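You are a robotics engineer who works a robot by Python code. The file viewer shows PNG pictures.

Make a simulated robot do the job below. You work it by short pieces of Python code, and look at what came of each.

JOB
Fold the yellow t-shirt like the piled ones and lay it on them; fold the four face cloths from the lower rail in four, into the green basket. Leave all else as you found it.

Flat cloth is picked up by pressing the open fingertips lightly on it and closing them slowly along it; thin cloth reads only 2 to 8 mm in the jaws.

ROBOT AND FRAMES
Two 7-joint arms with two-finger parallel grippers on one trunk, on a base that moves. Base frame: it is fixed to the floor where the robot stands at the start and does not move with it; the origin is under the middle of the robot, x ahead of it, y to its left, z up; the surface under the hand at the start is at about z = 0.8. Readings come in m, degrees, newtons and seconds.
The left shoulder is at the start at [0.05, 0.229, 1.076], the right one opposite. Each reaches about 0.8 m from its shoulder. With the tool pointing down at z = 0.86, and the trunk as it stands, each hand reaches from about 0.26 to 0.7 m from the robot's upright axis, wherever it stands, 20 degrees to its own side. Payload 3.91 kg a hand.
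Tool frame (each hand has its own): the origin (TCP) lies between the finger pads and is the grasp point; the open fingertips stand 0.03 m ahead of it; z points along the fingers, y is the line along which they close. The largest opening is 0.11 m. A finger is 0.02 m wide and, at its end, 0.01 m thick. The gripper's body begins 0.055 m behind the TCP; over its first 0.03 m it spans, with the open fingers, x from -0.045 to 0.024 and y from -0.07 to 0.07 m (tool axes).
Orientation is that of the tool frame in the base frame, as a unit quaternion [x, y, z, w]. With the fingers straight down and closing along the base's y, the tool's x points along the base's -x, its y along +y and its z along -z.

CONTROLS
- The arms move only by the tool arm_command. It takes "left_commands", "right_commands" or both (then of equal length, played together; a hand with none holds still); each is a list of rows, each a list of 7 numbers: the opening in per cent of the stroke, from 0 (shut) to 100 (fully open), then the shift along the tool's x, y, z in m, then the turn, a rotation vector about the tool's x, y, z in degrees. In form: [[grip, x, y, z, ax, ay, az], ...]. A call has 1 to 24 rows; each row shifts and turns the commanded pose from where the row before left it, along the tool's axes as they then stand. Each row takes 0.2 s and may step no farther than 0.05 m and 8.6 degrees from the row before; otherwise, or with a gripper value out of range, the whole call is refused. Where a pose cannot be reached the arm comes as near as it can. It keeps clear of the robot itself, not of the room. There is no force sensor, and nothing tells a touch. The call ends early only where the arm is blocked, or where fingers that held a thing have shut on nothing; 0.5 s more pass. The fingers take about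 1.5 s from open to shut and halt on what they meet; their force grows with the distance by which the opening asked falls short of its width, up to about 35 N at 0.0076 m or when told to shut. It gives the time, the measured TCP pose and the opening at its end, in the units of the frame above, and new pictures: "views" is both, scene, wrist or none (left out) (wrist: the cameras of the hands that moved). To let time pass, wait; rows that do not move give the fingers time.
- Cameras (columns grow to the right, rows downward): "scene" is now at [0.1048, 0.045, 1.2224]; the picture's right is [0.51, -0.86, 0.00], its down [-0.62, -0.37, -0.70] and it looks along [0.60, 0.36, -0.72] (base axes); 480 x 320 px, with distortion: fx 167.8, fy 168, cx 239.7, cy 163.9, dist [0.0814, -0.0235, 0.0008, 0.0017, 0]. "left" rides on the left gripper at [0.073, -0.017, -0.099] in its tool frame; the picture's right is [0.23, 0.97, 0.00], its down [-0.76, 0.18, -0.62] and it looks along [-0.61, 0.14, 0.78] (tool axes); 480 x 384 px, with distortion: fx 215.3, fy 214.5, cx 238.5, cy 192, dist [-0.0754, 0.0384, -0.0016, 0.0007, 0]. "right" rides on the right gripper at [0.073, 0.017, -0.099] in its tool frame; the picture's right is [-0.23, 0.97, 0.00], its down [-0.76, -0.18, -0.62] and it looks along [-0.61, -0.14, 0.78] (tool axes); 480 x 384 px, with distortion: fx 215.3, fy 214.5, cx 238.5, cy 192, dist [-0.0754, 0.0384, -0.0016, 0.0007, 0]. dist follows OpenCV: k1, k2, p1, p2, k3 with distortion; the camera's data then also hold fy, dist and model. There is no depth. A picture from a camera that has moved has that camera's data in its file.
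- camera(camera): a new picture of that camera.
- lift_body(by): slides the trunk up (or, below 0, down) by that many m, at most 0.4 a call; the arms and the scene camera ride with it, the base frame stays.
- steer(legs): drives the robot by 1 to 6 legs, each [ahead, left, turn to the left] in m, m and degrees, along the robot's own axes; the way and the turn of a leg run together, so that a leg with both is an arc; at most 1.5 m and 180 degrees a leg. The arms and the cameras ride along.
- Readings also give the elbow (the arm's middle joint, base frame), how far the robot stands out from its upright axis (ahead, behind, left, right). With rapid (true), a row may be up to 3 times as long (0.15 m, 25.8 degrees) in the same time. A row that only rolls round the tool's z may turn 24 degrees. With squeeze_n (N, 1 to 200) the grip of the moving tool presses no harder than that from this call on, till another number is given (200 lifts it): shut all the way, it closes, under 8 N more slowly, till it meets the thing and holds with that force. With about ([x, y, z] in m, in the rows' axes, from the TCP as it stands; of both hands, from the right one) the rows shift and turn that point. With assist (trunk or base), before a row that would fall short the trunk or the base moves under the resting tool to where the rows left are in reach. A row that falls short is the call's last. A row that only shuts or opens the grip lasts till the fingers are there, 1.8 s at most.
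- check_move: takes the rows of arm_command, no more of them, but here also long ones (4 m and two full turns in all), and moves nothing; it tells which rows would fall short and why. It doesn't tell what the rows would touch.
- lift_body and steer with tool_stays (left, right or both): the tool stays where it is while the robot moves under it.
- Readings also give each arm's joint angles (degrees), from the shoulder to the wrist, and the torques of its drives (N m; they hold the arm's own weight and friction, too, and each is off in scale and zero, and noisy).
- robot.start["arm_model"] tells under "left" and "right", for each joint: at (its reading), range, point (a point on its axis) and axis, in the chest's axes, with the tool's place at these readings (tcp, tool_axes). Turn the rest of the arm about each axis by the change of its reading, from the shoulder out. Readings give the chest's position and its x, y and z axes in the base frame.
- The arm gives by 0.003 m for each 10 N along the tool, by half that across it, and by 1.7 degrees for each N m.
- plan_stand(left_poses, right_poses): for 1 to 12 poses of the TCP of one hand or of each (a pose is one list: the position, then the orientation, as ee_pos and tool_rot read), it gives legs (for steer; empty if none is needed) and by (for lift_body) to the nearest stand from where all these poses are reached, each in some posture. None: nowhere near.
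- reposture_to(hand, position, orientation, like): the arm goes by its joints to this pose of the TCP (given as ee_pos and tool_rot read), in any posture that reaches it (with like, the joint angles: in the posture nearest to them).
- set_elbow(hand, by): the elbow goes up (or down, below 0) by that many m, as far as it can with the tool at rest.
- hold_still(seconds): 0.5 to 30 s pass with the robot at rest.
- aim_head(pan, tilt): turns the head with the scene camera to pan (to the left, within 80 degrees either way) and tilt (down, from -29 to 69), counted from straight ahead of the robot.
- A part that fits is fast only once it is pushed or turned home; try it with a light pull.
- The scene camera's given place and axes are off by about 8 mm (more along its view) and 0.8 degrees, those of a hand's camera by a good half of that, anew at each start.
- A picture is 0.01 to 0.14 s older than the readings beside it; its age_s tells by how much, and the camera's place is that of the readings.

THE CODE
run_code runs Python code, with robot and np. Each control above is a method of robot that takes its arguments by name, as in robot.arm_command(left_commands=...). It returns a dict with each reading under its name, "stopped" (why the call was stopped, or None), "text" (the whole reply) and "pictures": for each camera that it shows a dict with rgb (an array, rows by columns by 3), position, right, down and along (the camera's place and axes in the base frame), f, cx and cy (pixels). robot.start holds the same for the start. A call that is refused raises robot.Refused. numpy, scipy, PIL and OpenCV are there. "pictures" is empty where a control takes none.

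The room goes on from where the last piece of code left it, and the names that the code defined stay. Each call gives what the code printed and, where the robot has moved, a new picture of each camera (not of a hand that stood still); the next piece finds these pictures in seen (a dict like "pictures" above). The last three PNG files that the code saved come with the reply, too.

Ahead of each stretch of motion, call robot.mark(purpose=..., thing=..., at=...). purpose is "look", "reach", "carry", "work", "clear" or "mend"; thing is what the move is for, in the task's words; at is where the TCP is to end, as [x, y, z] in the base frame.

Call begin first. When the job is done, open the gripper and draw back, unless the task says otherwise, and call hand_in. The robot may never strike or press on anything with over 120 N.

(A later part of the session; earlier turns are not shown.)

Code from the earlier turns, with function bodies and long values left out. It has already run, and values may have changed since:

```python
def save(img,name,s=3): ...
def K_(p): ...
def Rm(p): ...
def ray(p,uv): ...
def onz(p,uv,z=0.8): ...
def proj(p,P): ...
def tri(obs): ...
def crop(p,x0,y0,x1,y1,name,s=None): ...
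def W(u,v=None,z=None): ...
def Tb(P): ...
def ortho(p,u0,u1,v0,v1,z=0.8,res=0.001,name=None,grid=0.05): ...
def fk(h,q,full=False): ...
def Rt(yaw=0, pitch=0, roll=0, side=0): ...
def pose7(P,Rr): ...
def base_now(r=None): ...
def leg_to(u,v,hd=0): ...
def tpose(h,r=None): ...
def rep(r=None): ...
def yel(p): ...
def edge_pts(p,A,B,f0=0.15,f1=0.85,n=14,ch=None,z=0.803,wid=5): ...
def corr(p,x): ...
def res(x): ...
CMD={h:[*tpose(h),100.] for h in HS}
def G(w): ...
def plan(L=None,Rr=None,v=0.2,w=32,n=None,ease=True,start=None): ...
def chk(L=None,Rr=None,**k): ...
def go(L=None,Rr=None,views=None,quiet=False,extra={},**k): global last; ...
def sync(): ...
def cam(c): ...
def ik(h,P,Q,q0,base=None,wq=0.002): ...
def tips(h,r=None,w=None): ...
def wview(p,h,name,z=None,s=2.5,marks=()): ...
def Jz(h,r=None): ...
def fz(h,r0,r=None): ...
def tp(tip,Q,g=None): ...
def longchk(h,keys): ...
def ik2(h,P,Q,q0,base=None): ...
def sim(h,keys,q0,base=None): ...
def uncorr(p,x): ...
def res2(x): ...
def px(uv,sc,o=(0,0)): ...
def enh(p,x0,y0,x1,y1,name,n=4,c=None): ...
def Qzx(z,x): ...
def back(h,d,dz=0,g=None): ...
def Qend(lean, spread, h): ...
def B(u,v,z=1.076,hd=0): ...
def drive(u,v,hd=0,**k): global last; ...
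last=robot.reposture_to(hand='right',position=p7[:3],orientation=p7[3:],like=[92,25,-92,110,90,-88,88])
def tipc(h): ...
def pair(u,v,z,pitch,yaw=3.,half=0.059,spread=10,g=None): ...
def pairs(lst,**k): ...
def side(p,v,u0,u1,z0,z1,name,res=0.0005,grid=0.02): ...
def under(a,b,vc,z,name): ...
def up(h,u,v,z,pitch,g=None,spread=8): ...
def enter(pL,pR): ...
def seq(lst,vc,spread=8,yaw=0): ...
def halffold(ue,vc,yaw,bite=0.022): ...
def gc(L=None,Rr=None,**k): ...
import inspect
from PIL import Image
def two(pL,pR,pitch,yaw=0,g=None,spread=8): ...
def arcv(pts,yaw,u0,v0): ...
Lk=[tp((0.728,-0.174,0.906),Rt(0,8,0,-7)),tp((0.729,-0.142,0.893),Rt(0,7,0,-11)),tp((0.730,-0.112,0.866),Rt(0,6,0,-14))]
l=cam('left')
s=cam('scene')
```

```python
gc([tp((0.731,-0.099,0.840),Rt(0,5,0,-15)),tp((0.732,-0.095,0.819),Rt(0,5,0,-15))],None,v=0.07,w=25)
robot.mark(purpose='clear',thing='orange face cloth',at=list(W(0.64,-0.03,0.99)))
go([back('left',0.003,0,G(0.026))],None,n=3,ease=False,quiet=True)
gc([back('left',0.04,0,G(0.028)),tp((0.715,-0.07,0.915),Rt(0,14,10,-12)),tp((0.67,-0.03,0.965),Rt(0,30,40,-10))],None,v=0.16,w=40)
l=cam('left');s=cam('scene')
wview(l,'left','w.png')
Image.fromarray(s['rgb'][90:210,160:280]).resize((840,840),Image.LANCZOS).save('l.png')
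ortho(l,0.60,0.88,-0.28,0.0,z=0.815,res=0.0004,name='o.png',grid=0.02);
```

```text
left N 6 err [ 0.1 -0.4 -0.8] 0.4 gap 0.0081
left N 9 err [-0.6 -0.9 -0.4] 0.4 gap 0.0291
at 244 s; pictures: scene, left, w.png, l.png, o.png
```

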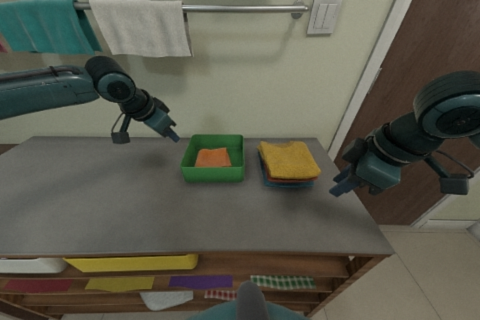

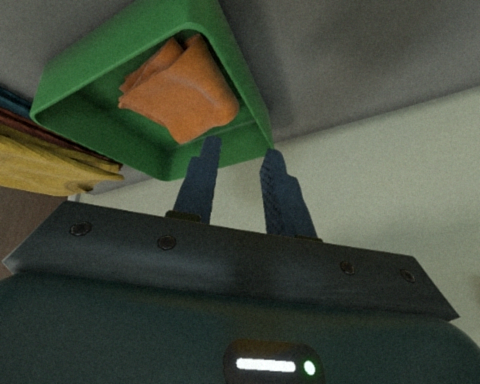

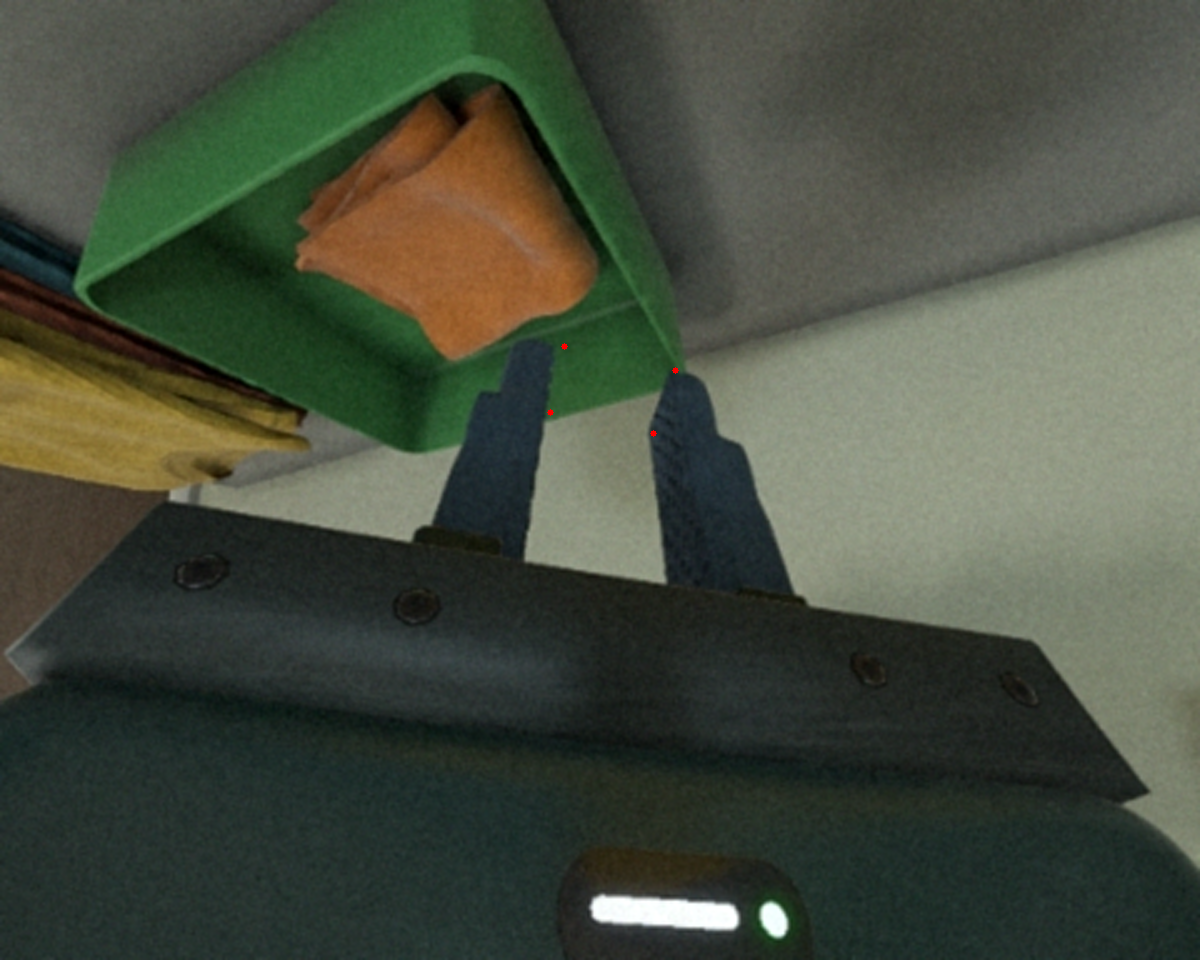

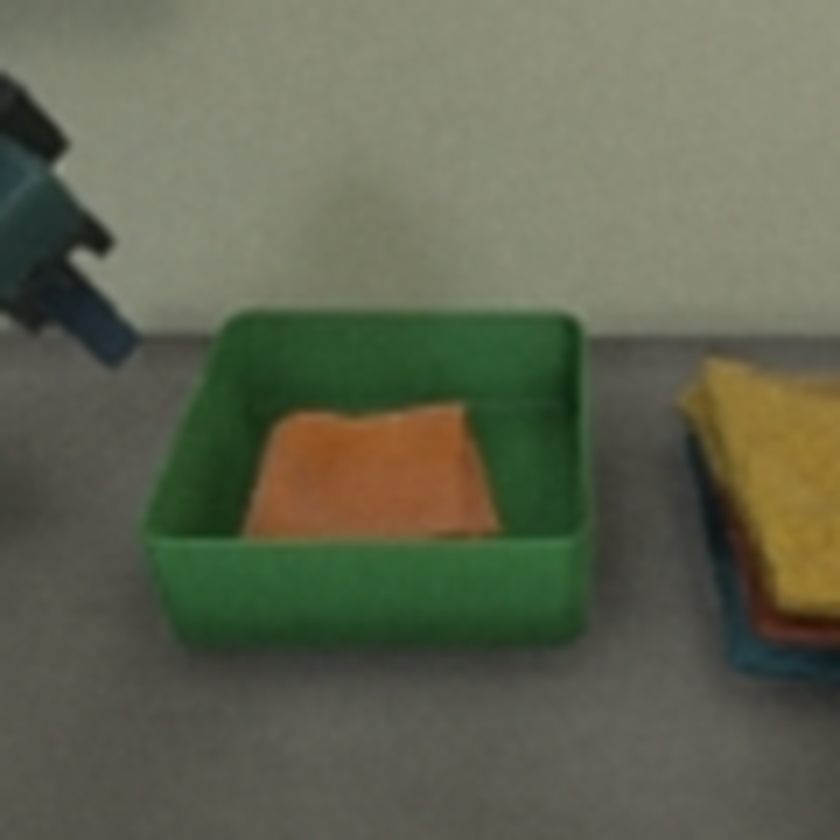

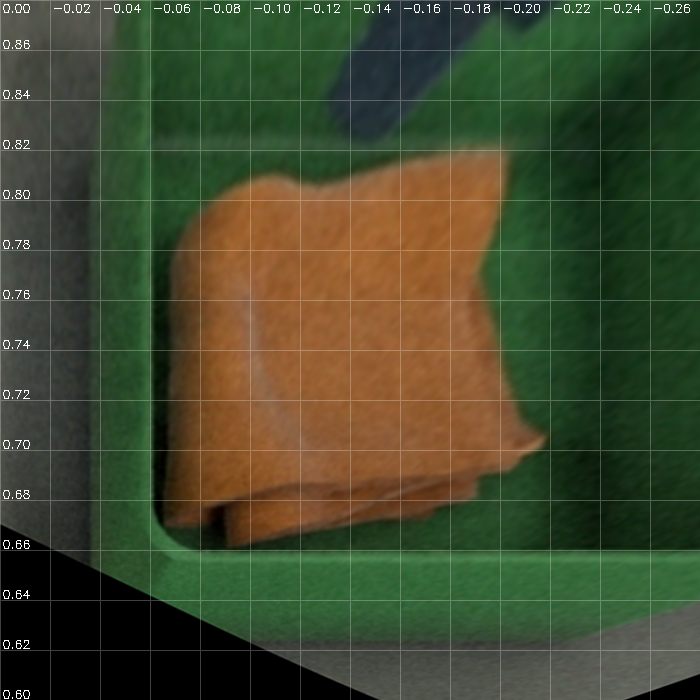

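```python
for a_,b_ in [((465,405),(453,358)),((499,528),(298,264))]:
    X,e=tri([(s,px(a_,7,(160,90))),(l,px(b_,2.5,(0,0)))]);print(Tb(X),e)
Image.fromarray(l['rgb'][15:165,100:260]).resize((960,900),Image.LANCZOS).save('l.png')
```

```text
[ 0.7917 -0.1777  0.8379] [array([-0. ,  0.2]), array([0.2, 0.6])]
[ 0.6937 -0.2022  0.8268] [array([ 0., -0.]), array([ 0. , -0.1])]
at 244 s; pictures: l.png
```

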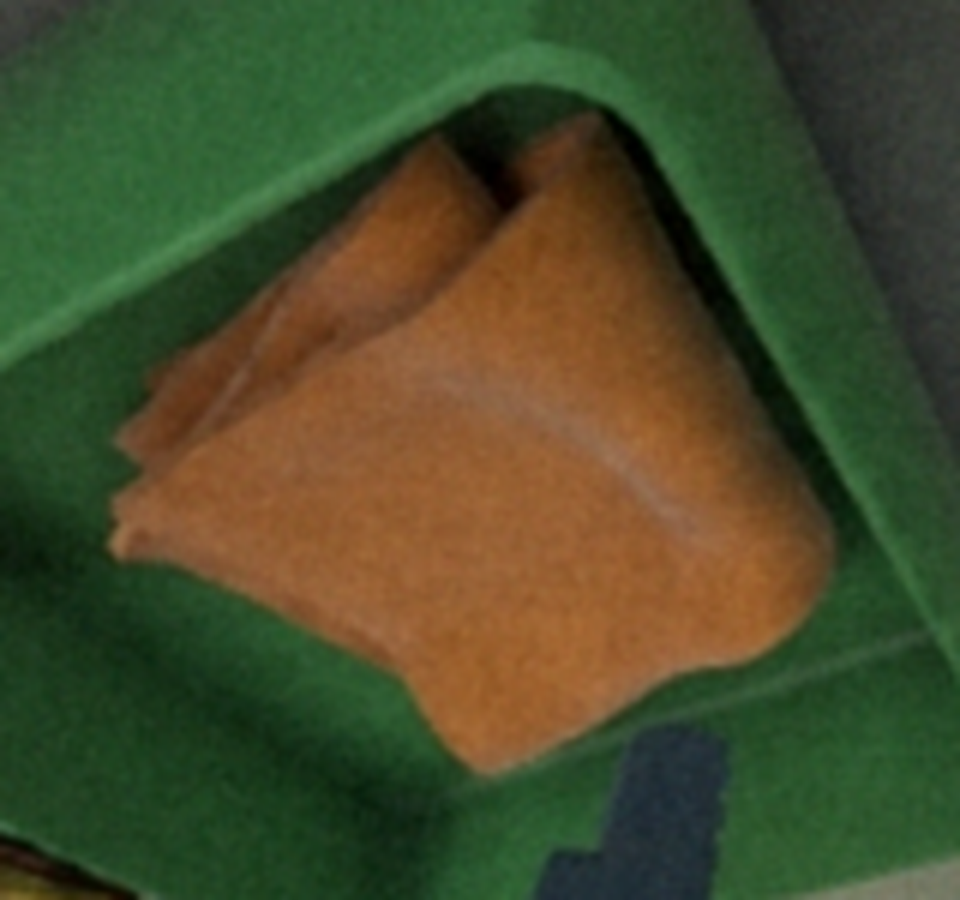

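```python
robot.mark(purpose='reach',thing='white face cloth',at=list(W(0.81,0.038,1.145)))
drive(0.09,0.038)
rep()
s=cam('scene')
Image.fromarray(s['rgb'][0:110,140:340]).resize((1200,660),Image.LANCZOS).save('l.png')
```

```text
base (array([0.0904, 0.0304, 1.0772]), np.float64(-0.4220013853320381)) None
t 247.2 stopped None base (array([0.0904, 0.0304, 1.0772]), np.float64(-0.4220013853320381))
left [0.6559 0.2399 0.9901] z [ 0.5  -0.15 -0.85] x [-0.66  0.57 -0.49] gap 0.0291 
   q [110.4, 49.5, -103.7, 99.3, 85.4, -63.6, 15.1] elb [0.347 0.48  1.148] 
   tq [13.06, -1.94, 6.69, -1.8, -0.3, 0.26, -0.02]
right [ 0.4697 -0.188   0.9793] z [ 0.26  0.16 -0.95] x [-0.49 -0.83 -0.27] gap 0.0273 
   q [83.7, 64.5, -64.4, 130.0, 91.0, -92.0, 6.0] elb [ 0.286 -0.471  1.069] 
   tq [9.12, 1.38, 5.37, -0.41, -0.22, 0.21, 0.02]
at 247 s; pictures: scene, right, left, l.png
```

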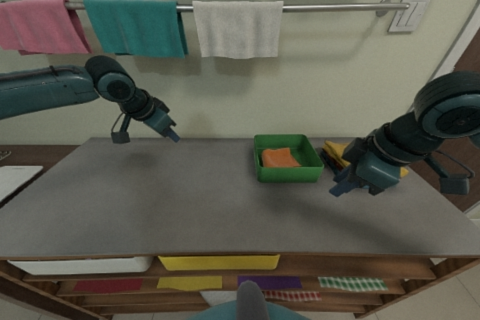

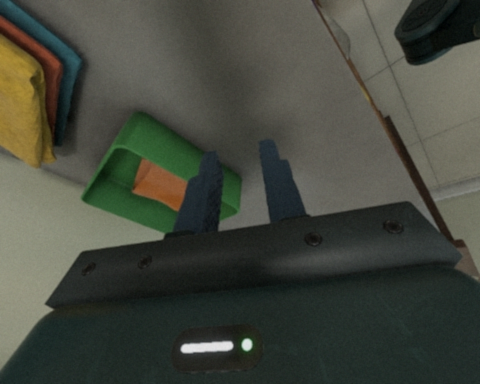

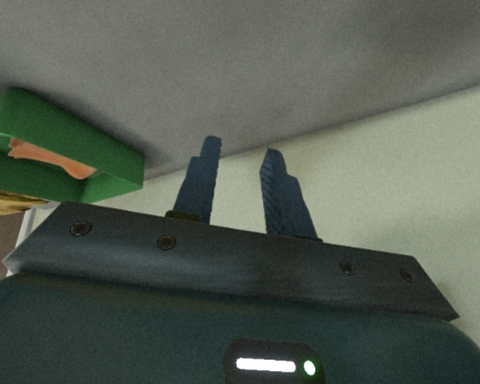

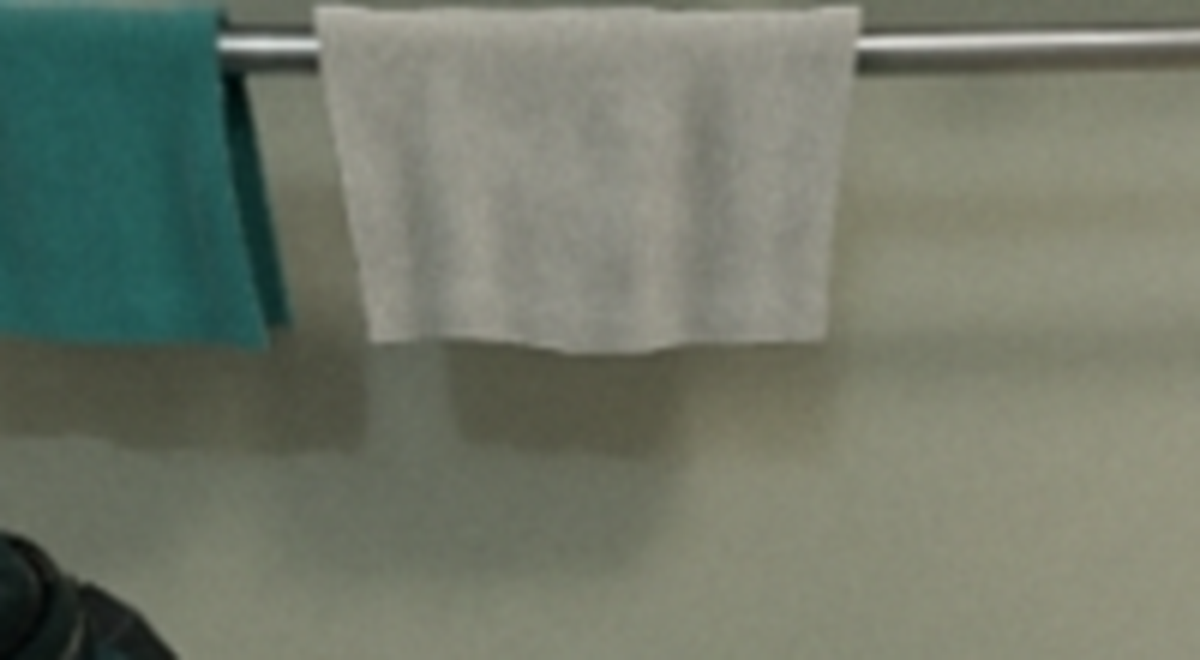

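```python
def onu(p,uv,u):
    d=Tb(ray(p,uv)[0]);o=Tb(np.array(p['position']));return o+d*(u-o[0])/d[0]
for c in [(372,341),(826,340)]: print(onu(s,px(c,6,(140,0)),0.83))
vc=0.036
Lk,Rk=pairs([(0.66,vc,1.03,80),(0.80,vc,1.112,126)],yaw=0,half=0.099,spread=8,g=G(0.028))
chk(Lk,Rk,v=0.2,w=36)
cur=lambda h:(CMD[h][0],CMD[h][1])
q=sim('left',[cur('left')]+Lk,np.array(last['left_joint angles']))
q=sim('right',[cur('right')]+Rk,np.array(last['right_joint angles']))
```

```text
[0.83  0.15  1.149]
[ 0.83   -0.0823  1.1503]
19 rows; every row is in reach
   [0.656 0.24  0.99 ] [ 110   49 -104   99   85  -64   15] err 0 0 elb [0.34 0.48 1.15]
   [0.631 0.139 1.035] [ 112   40 -117  125   12  -70   18] err 0 0 elb [0.37 0.44 1.16]
   [0.776 0.139 1.095] [  98   23 -120   78  -43  -71   46] err 0 0 elb [0.43 0.37 1.11]
   [ 0.47  -0.188  0.979] [ 84  65 -64 130  91 -92   6] err 0 0 elb [ 0.29 -0.47  1.07]
   [ 0.631 -0.067  1.035] [ 84  41 -86 123   8 -75  -4] err 0 0 elb [ 0.39 -0.39  1.05]
   [ 0.776 -0.067  1.095] [ 80  25 -91  76 -58 -58  34] err 0 0 elb [ 0.43 -0.31  1.03]
at 247 s; pictures: scene
```

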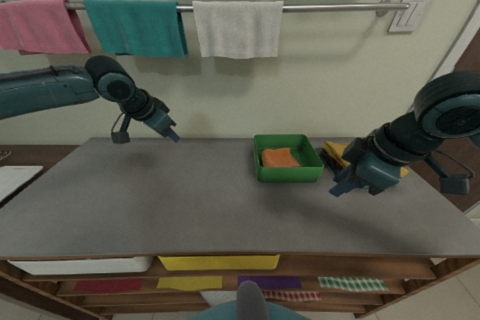

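```python
vc=0.034
Lk,Rk=pairs([(0.66,vc,1.03,80),(0.80,vc,1.112,126)],yaw=0,half=0.099,spread=8,g=G(0.028))
gc(Lk,Rk,v=0.2,w=40)
l=cam('left');r=cam('right');s=cam('scene')
under(l,r,vc,1.146,'a.png')
Image.fromarray(np.hstack([l['rgb'],r['rgb']])).resize((1440,576),Image.LANCZOS).save('w.png')
```

```text
left N 17 err [-0.1  0.1 -0.1] 0.3 gap 0.0291
right N 17 err [-0.5  0.9 -0.5] 0.2 gap 0.0273
at 251 s; pictures: scene, right, left, a.png, w.png
```

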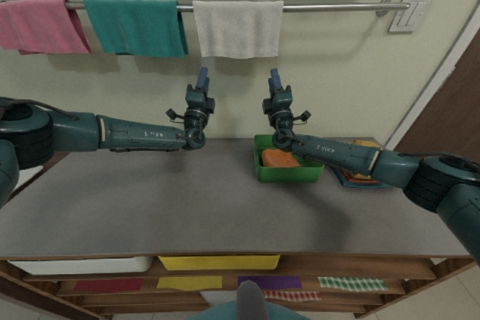

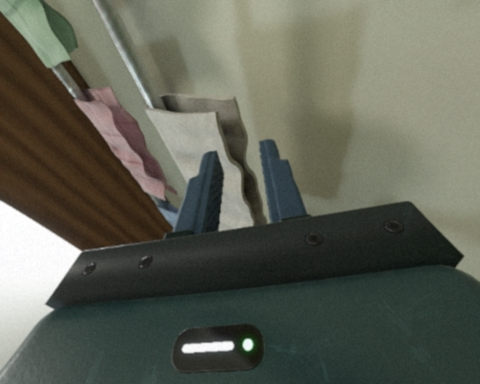

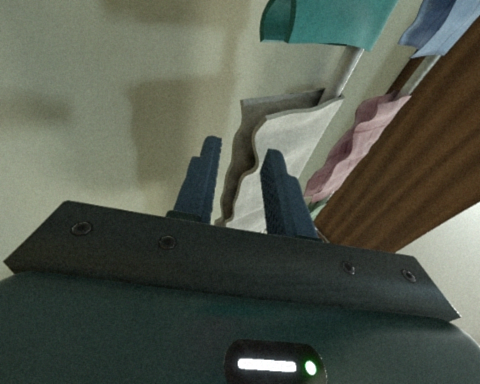

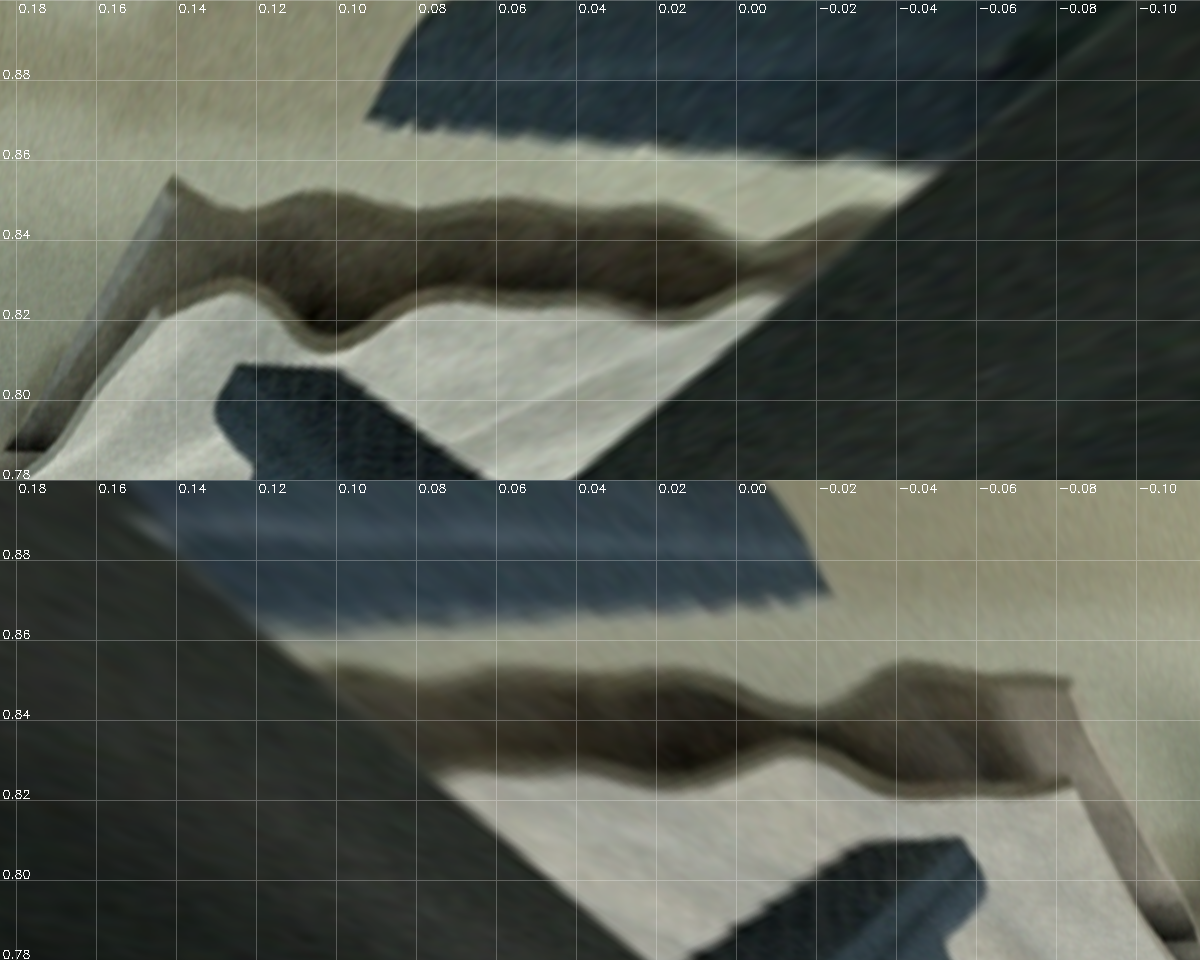

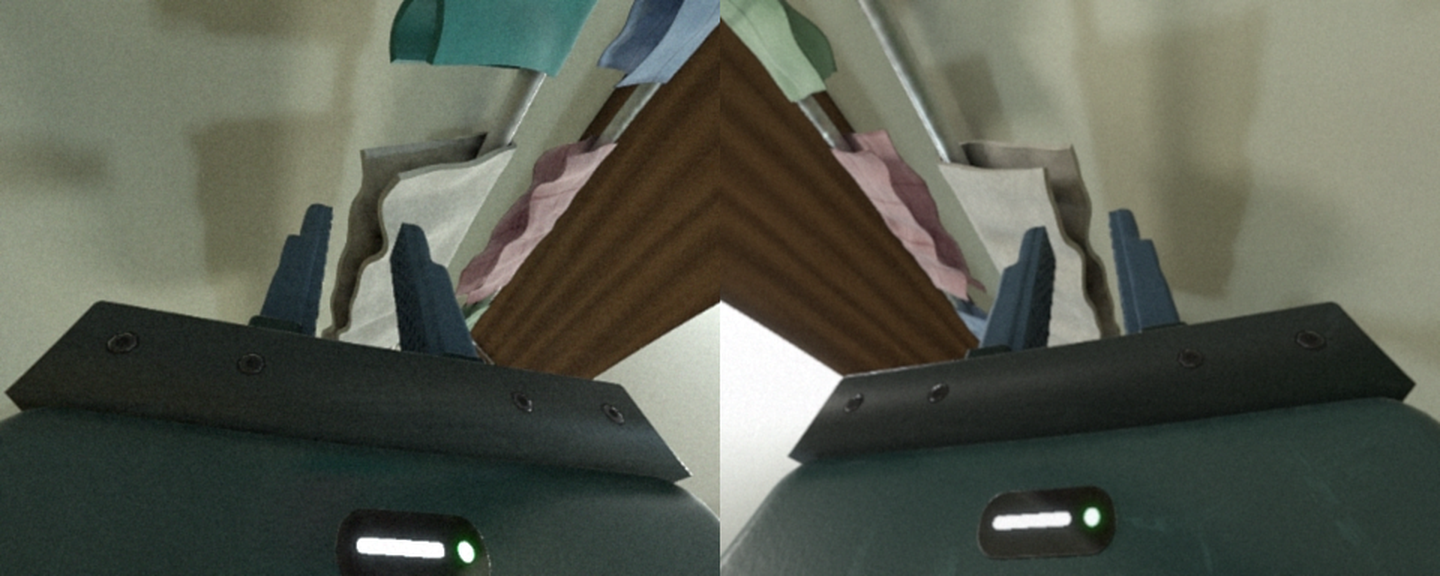

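```python
for a_,p,b_ in [((372,341),l,(398,172)),((826,340),r,(324,169))]:
    X,e=tri([(s,px(a_,6,(140,0))),(p,px(b_,1.5,(0,0)))]);print(Tb(X),e)
under(l,r,vc,1.149,'a.png')
```

```text
[0.824  0.1474 1.1484] [array([0.7, 0.5]), array([ 2.3, -2.5])]
[ 0.8279 -0.081   1.1504] [array([-0.1,  0.1]), array([-0.4, -0.4])]
at 251 s; pictures: a.png
```

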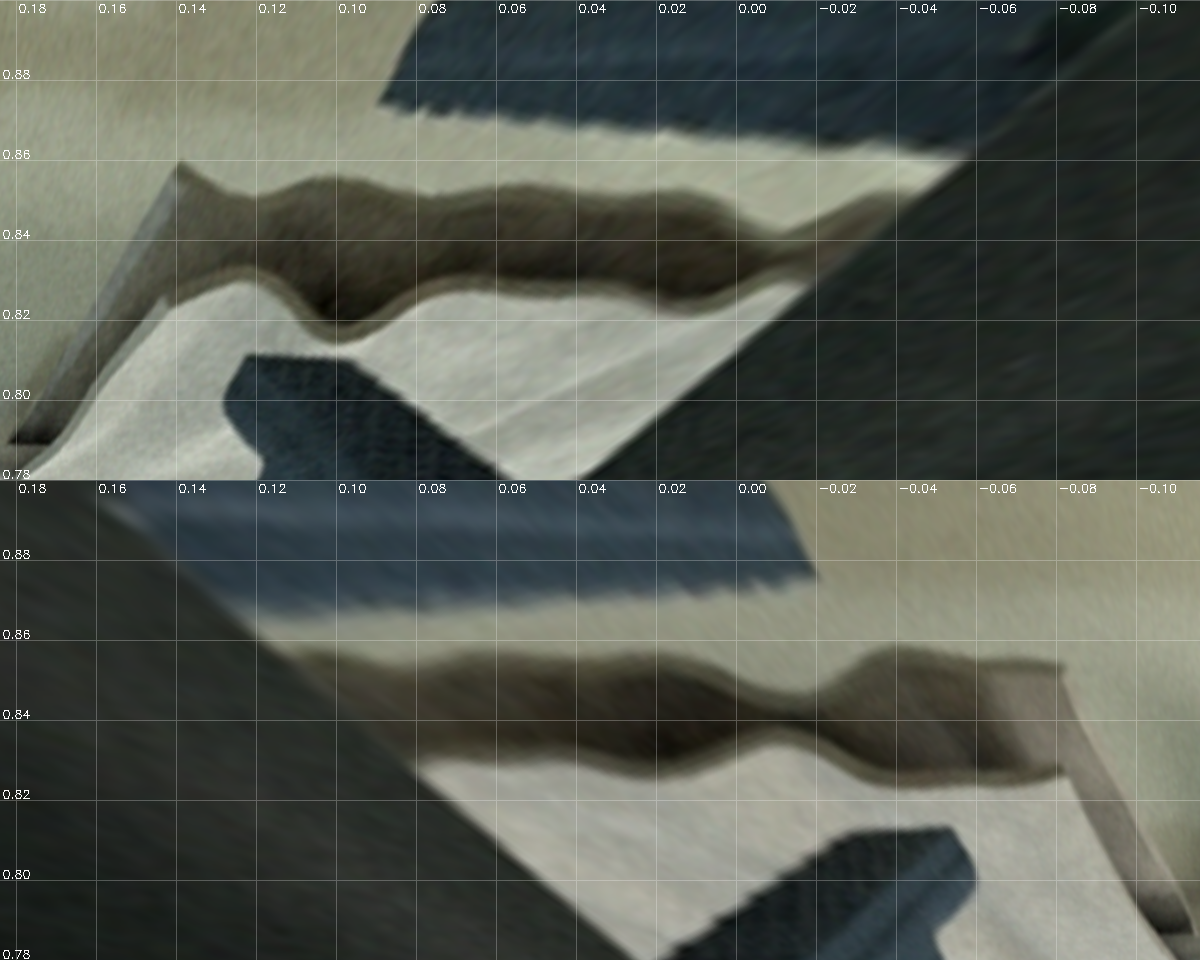

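```python
enter((0.827,0.131,1.152),(0.826,-0.069,1.153))
l=cam('left');r=cam('right')
Image.fromarray(np.hstack([l['rgb'][60:240,140:340],r['rgb'][60:240,140:340]])).resize((1600,720),Image.LANCZOS).save('w.png')
```

```text
8 rows; every row is in reach
left N 8 err [-0.6  0.5 -0. ] 0.2 gap 0.0261
right N 8 err [ 0.1 -0.1 -0. ] 0.4 gap 0.0264
at 254 s; pictures: scene, right, left, w.png
```

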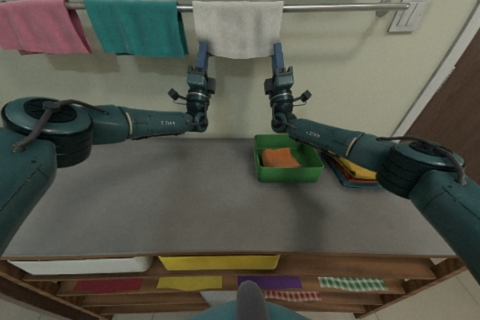

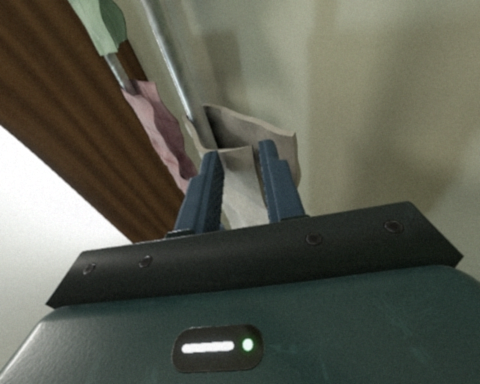

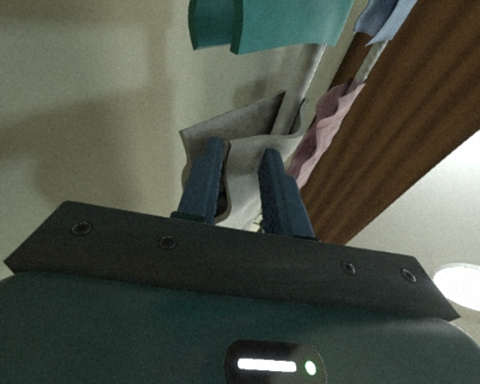

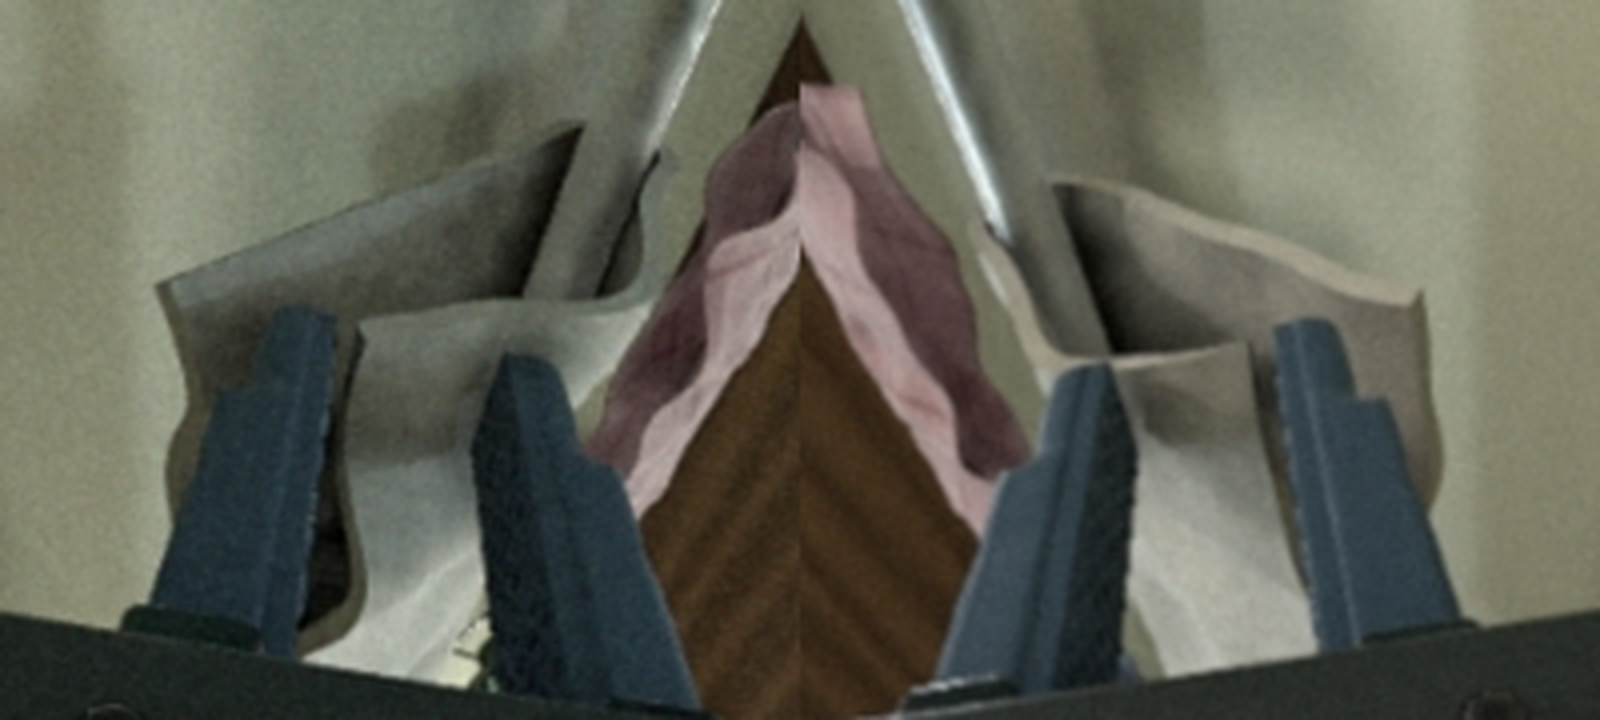

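```python
go([(None,None,0)],[(None,None,0)],n=4,ease=False)
l=cam('left');r=cam('right')
Image.fromarray(np.hstack([l['rgb'][60:240,140:340],r['rgb'][60:240,140:340]])).resize((1600,720),Image.LANCZOS).save('w.png')
```

```text
left N 4 err [-0.6  0.5 -0.3] 0.2 gap 0.0024
right N 4 err [ 0.1  0.3 -0.2] 0.4 gap 0.0078
at 255 s; pictures: scene, right, left, w.png
```

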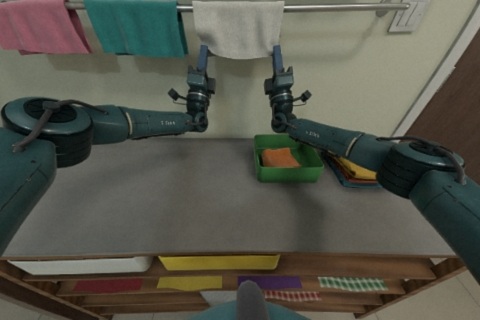

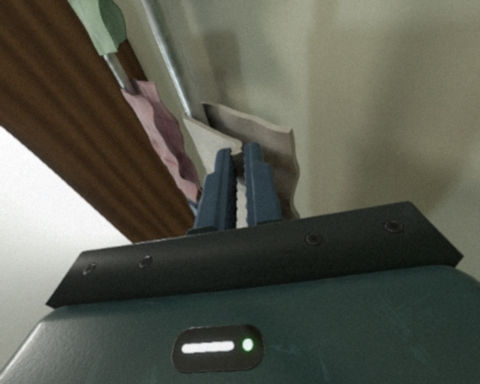

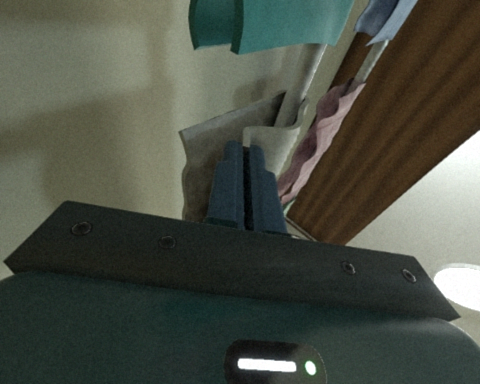

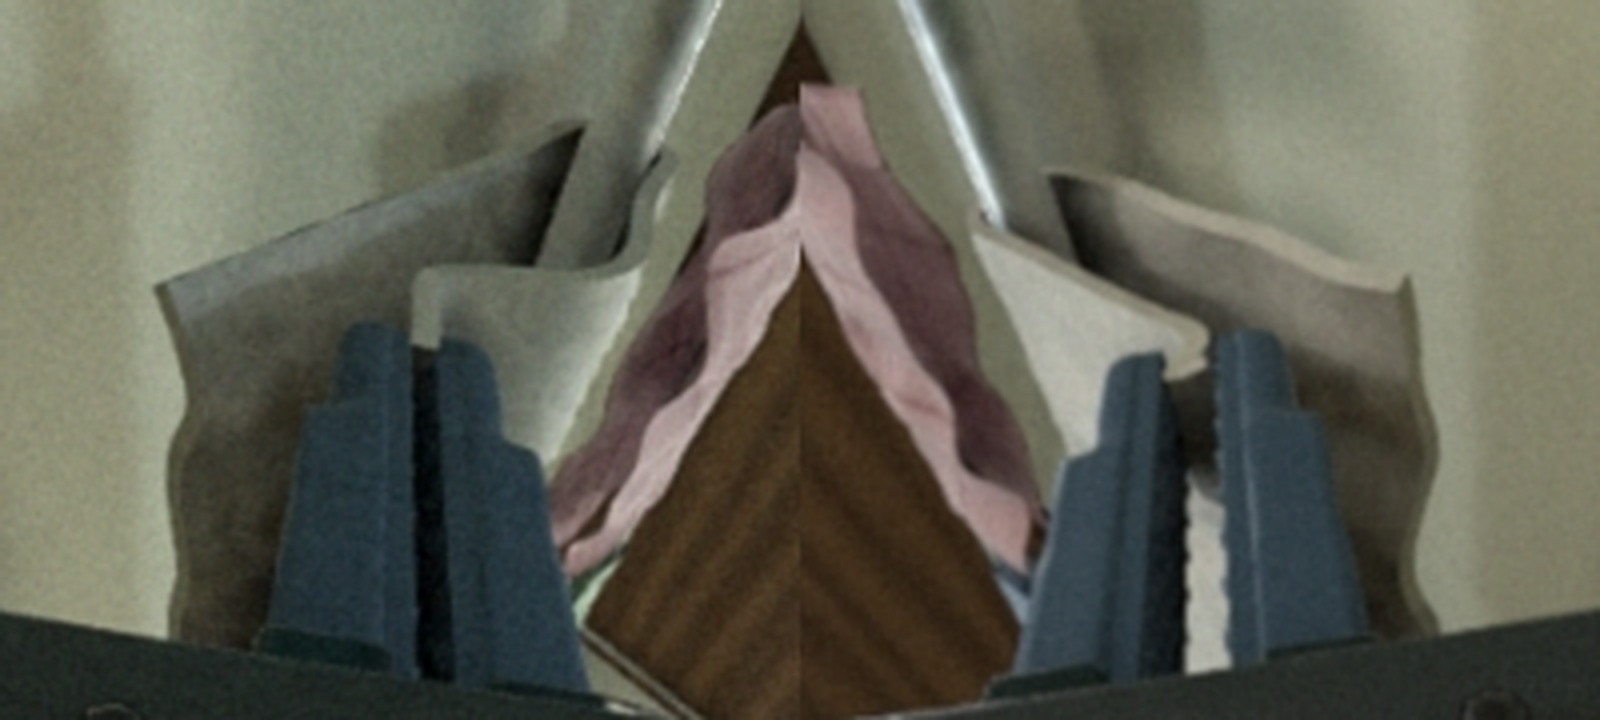

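```python
ims=[cam('right')['rgb'].astype(float) for i in range(6)]
im=np.mean(ims,0)[100:220,190:290]
im=np.clip((im/255)**0.7*255,0,255).astype('u1')
Image.fromarray(im).resize((900,1080),Image.BICUBIC).save('w.png')
x=robot.camera(camera='right');print(x.get('right_finger_gap'),x.get('left_finger_gap'))
ims=[cam('scene')['rgb'].astype(float) for i in range(6)]
Image.fromarray(np.mean(ims,0)[0:80,180:300].astype('u1')).resize((1200,800),Image.BICUBIC).save('l.png')
```

```text
None None
at 255 s; pictures: w.png, l.png
```

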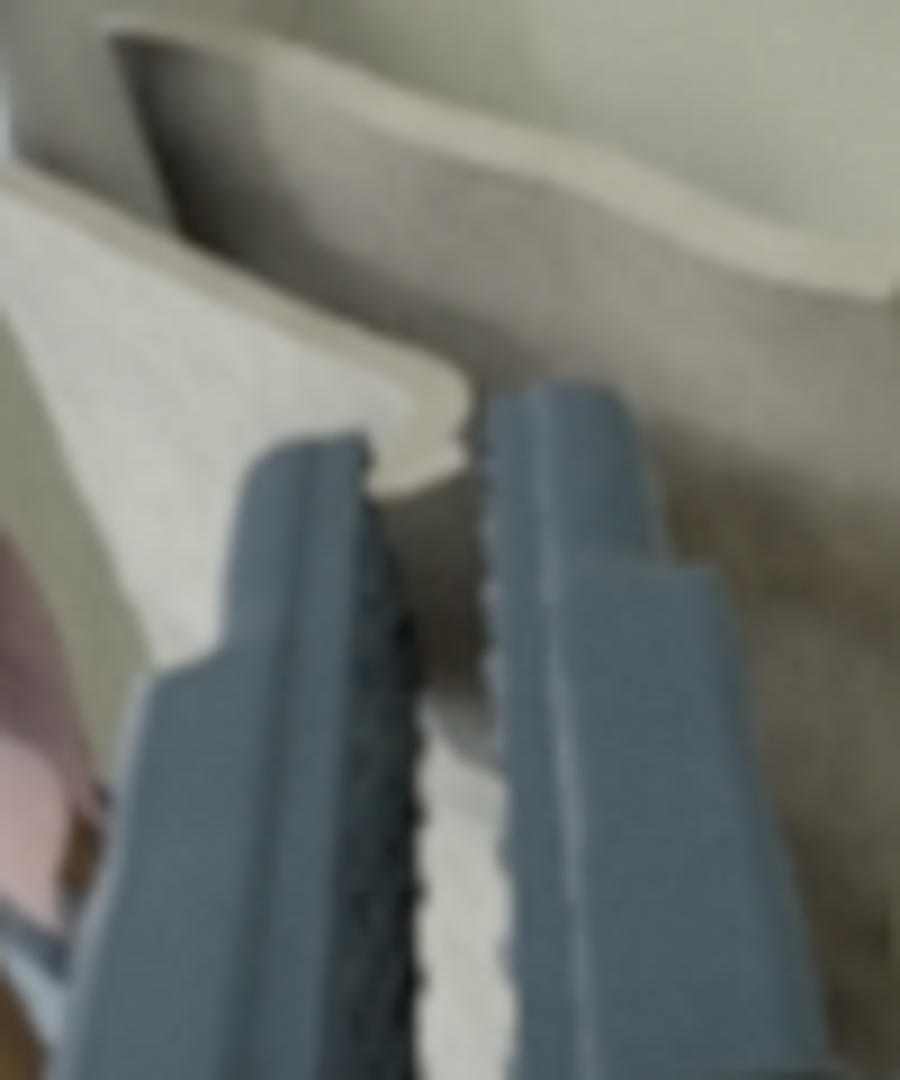

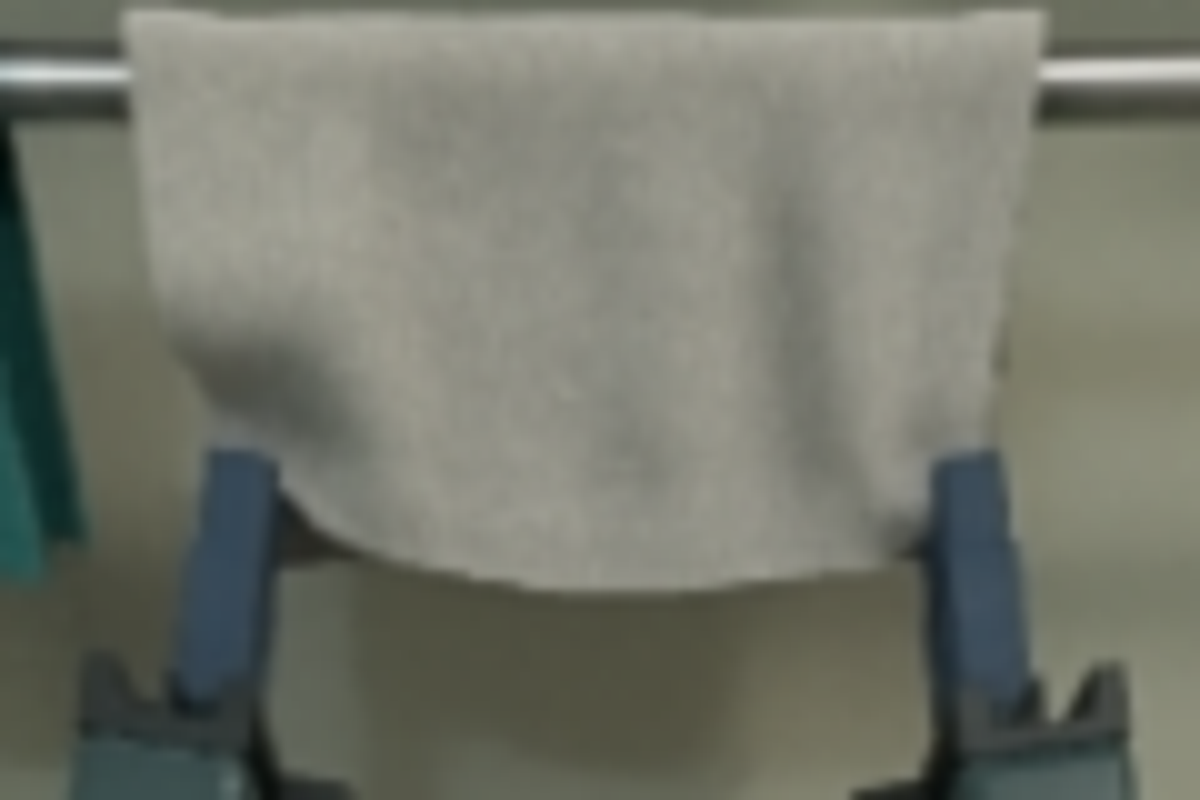

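```python
vc=0.031;HF=0.1055
robot.mark(purpose='carry',thing='white face cloth',at=list(W(0.605,0.075,0.945)))
Lk,Rk=seq([(0.77,1.20,122,0.102),(0.68,1.238,98,0.104),(0.60,1.24,75,HF)],vc)
gc(Lk,Rk,v=0.12,w=32)
l=cam('left');r=cam('right');s=cam('scene')
Image.fromarray(np.hstack([l['rgb'],r['rgb']])).resize((1440,576),Image.LANCZOS).save('w.png')
```

```text
left N 13 err [-1.   0.6  0.1] 0.3 gap 0.0024
right N 13 err [-1.1  0.8 -0.3] 0.3 gap 0.003
at 259 s; pictures: scene, right, left, w.png
```

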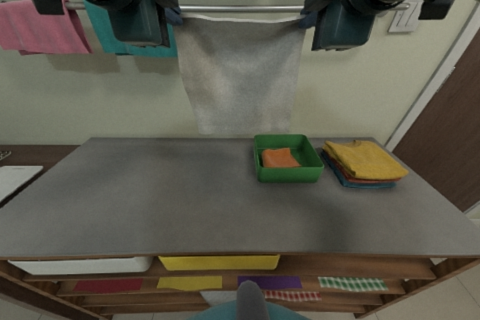

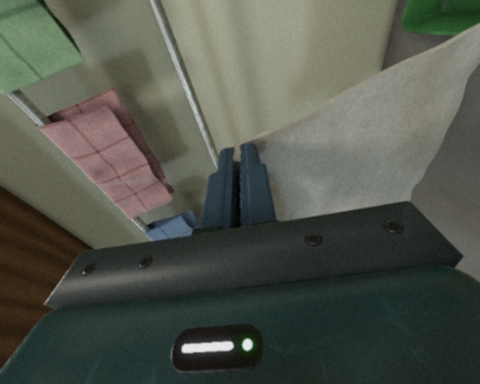

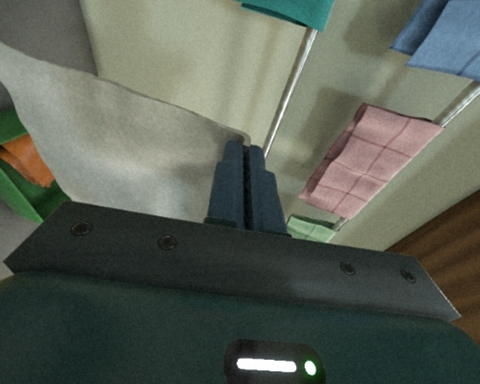

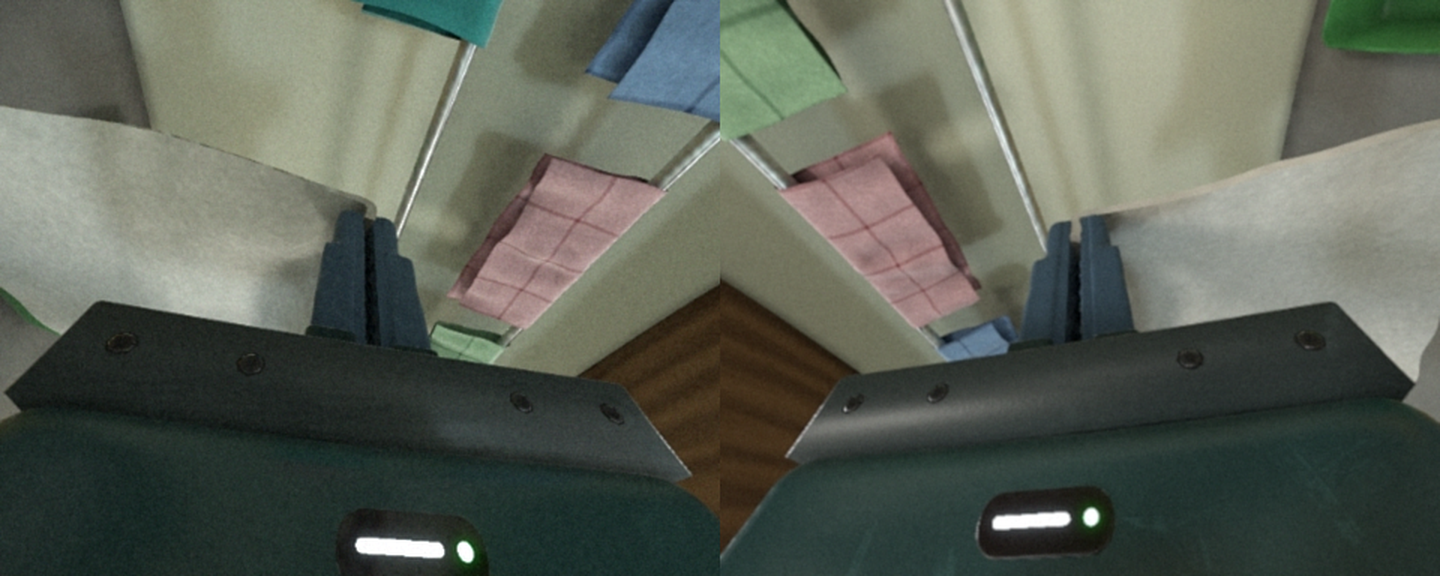

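```python
HF=0.105
def seqv(lst,spread=8,yaw=0):
    p=[pair(u,v,z,pt,yaw=yaw,half=HF,spread=spread) for u,v,z,pt in lst];return [a[0] for a in p],[a[1] for a in p]
vc=0.07
Lk,Rk=seqv([(0.51,0.06,1.12,30),(0.47,vc,1.045,10),(0.497,vc,1.015,4),(0.555,vc,0.968,0),(0.60,vc,0.917,0)])
gc(Lk,Rk,v=0.15,w=34)
l=cam('left');r=cam('right');s=cam('scene')
Image.fromarray(np.hstack([l['rgb'],r['rgb']])).resize((1440,576),Image.LANCZOS).save('w.png')
ortho(s,0.40,0.66,vc-0.18,vc+0.18,z=0.803,res=0.0004,name='o2.png',grid=0.02);
```

```text
left N 18 err [-0.4  0.6 -0.5] 0.3 gap 0.0024
right N 18 err [-0.1  0.4 -0.2] 0.3 gap 0.003
at 267 s; pictures: scene, right, left, w.png, o2.png
```

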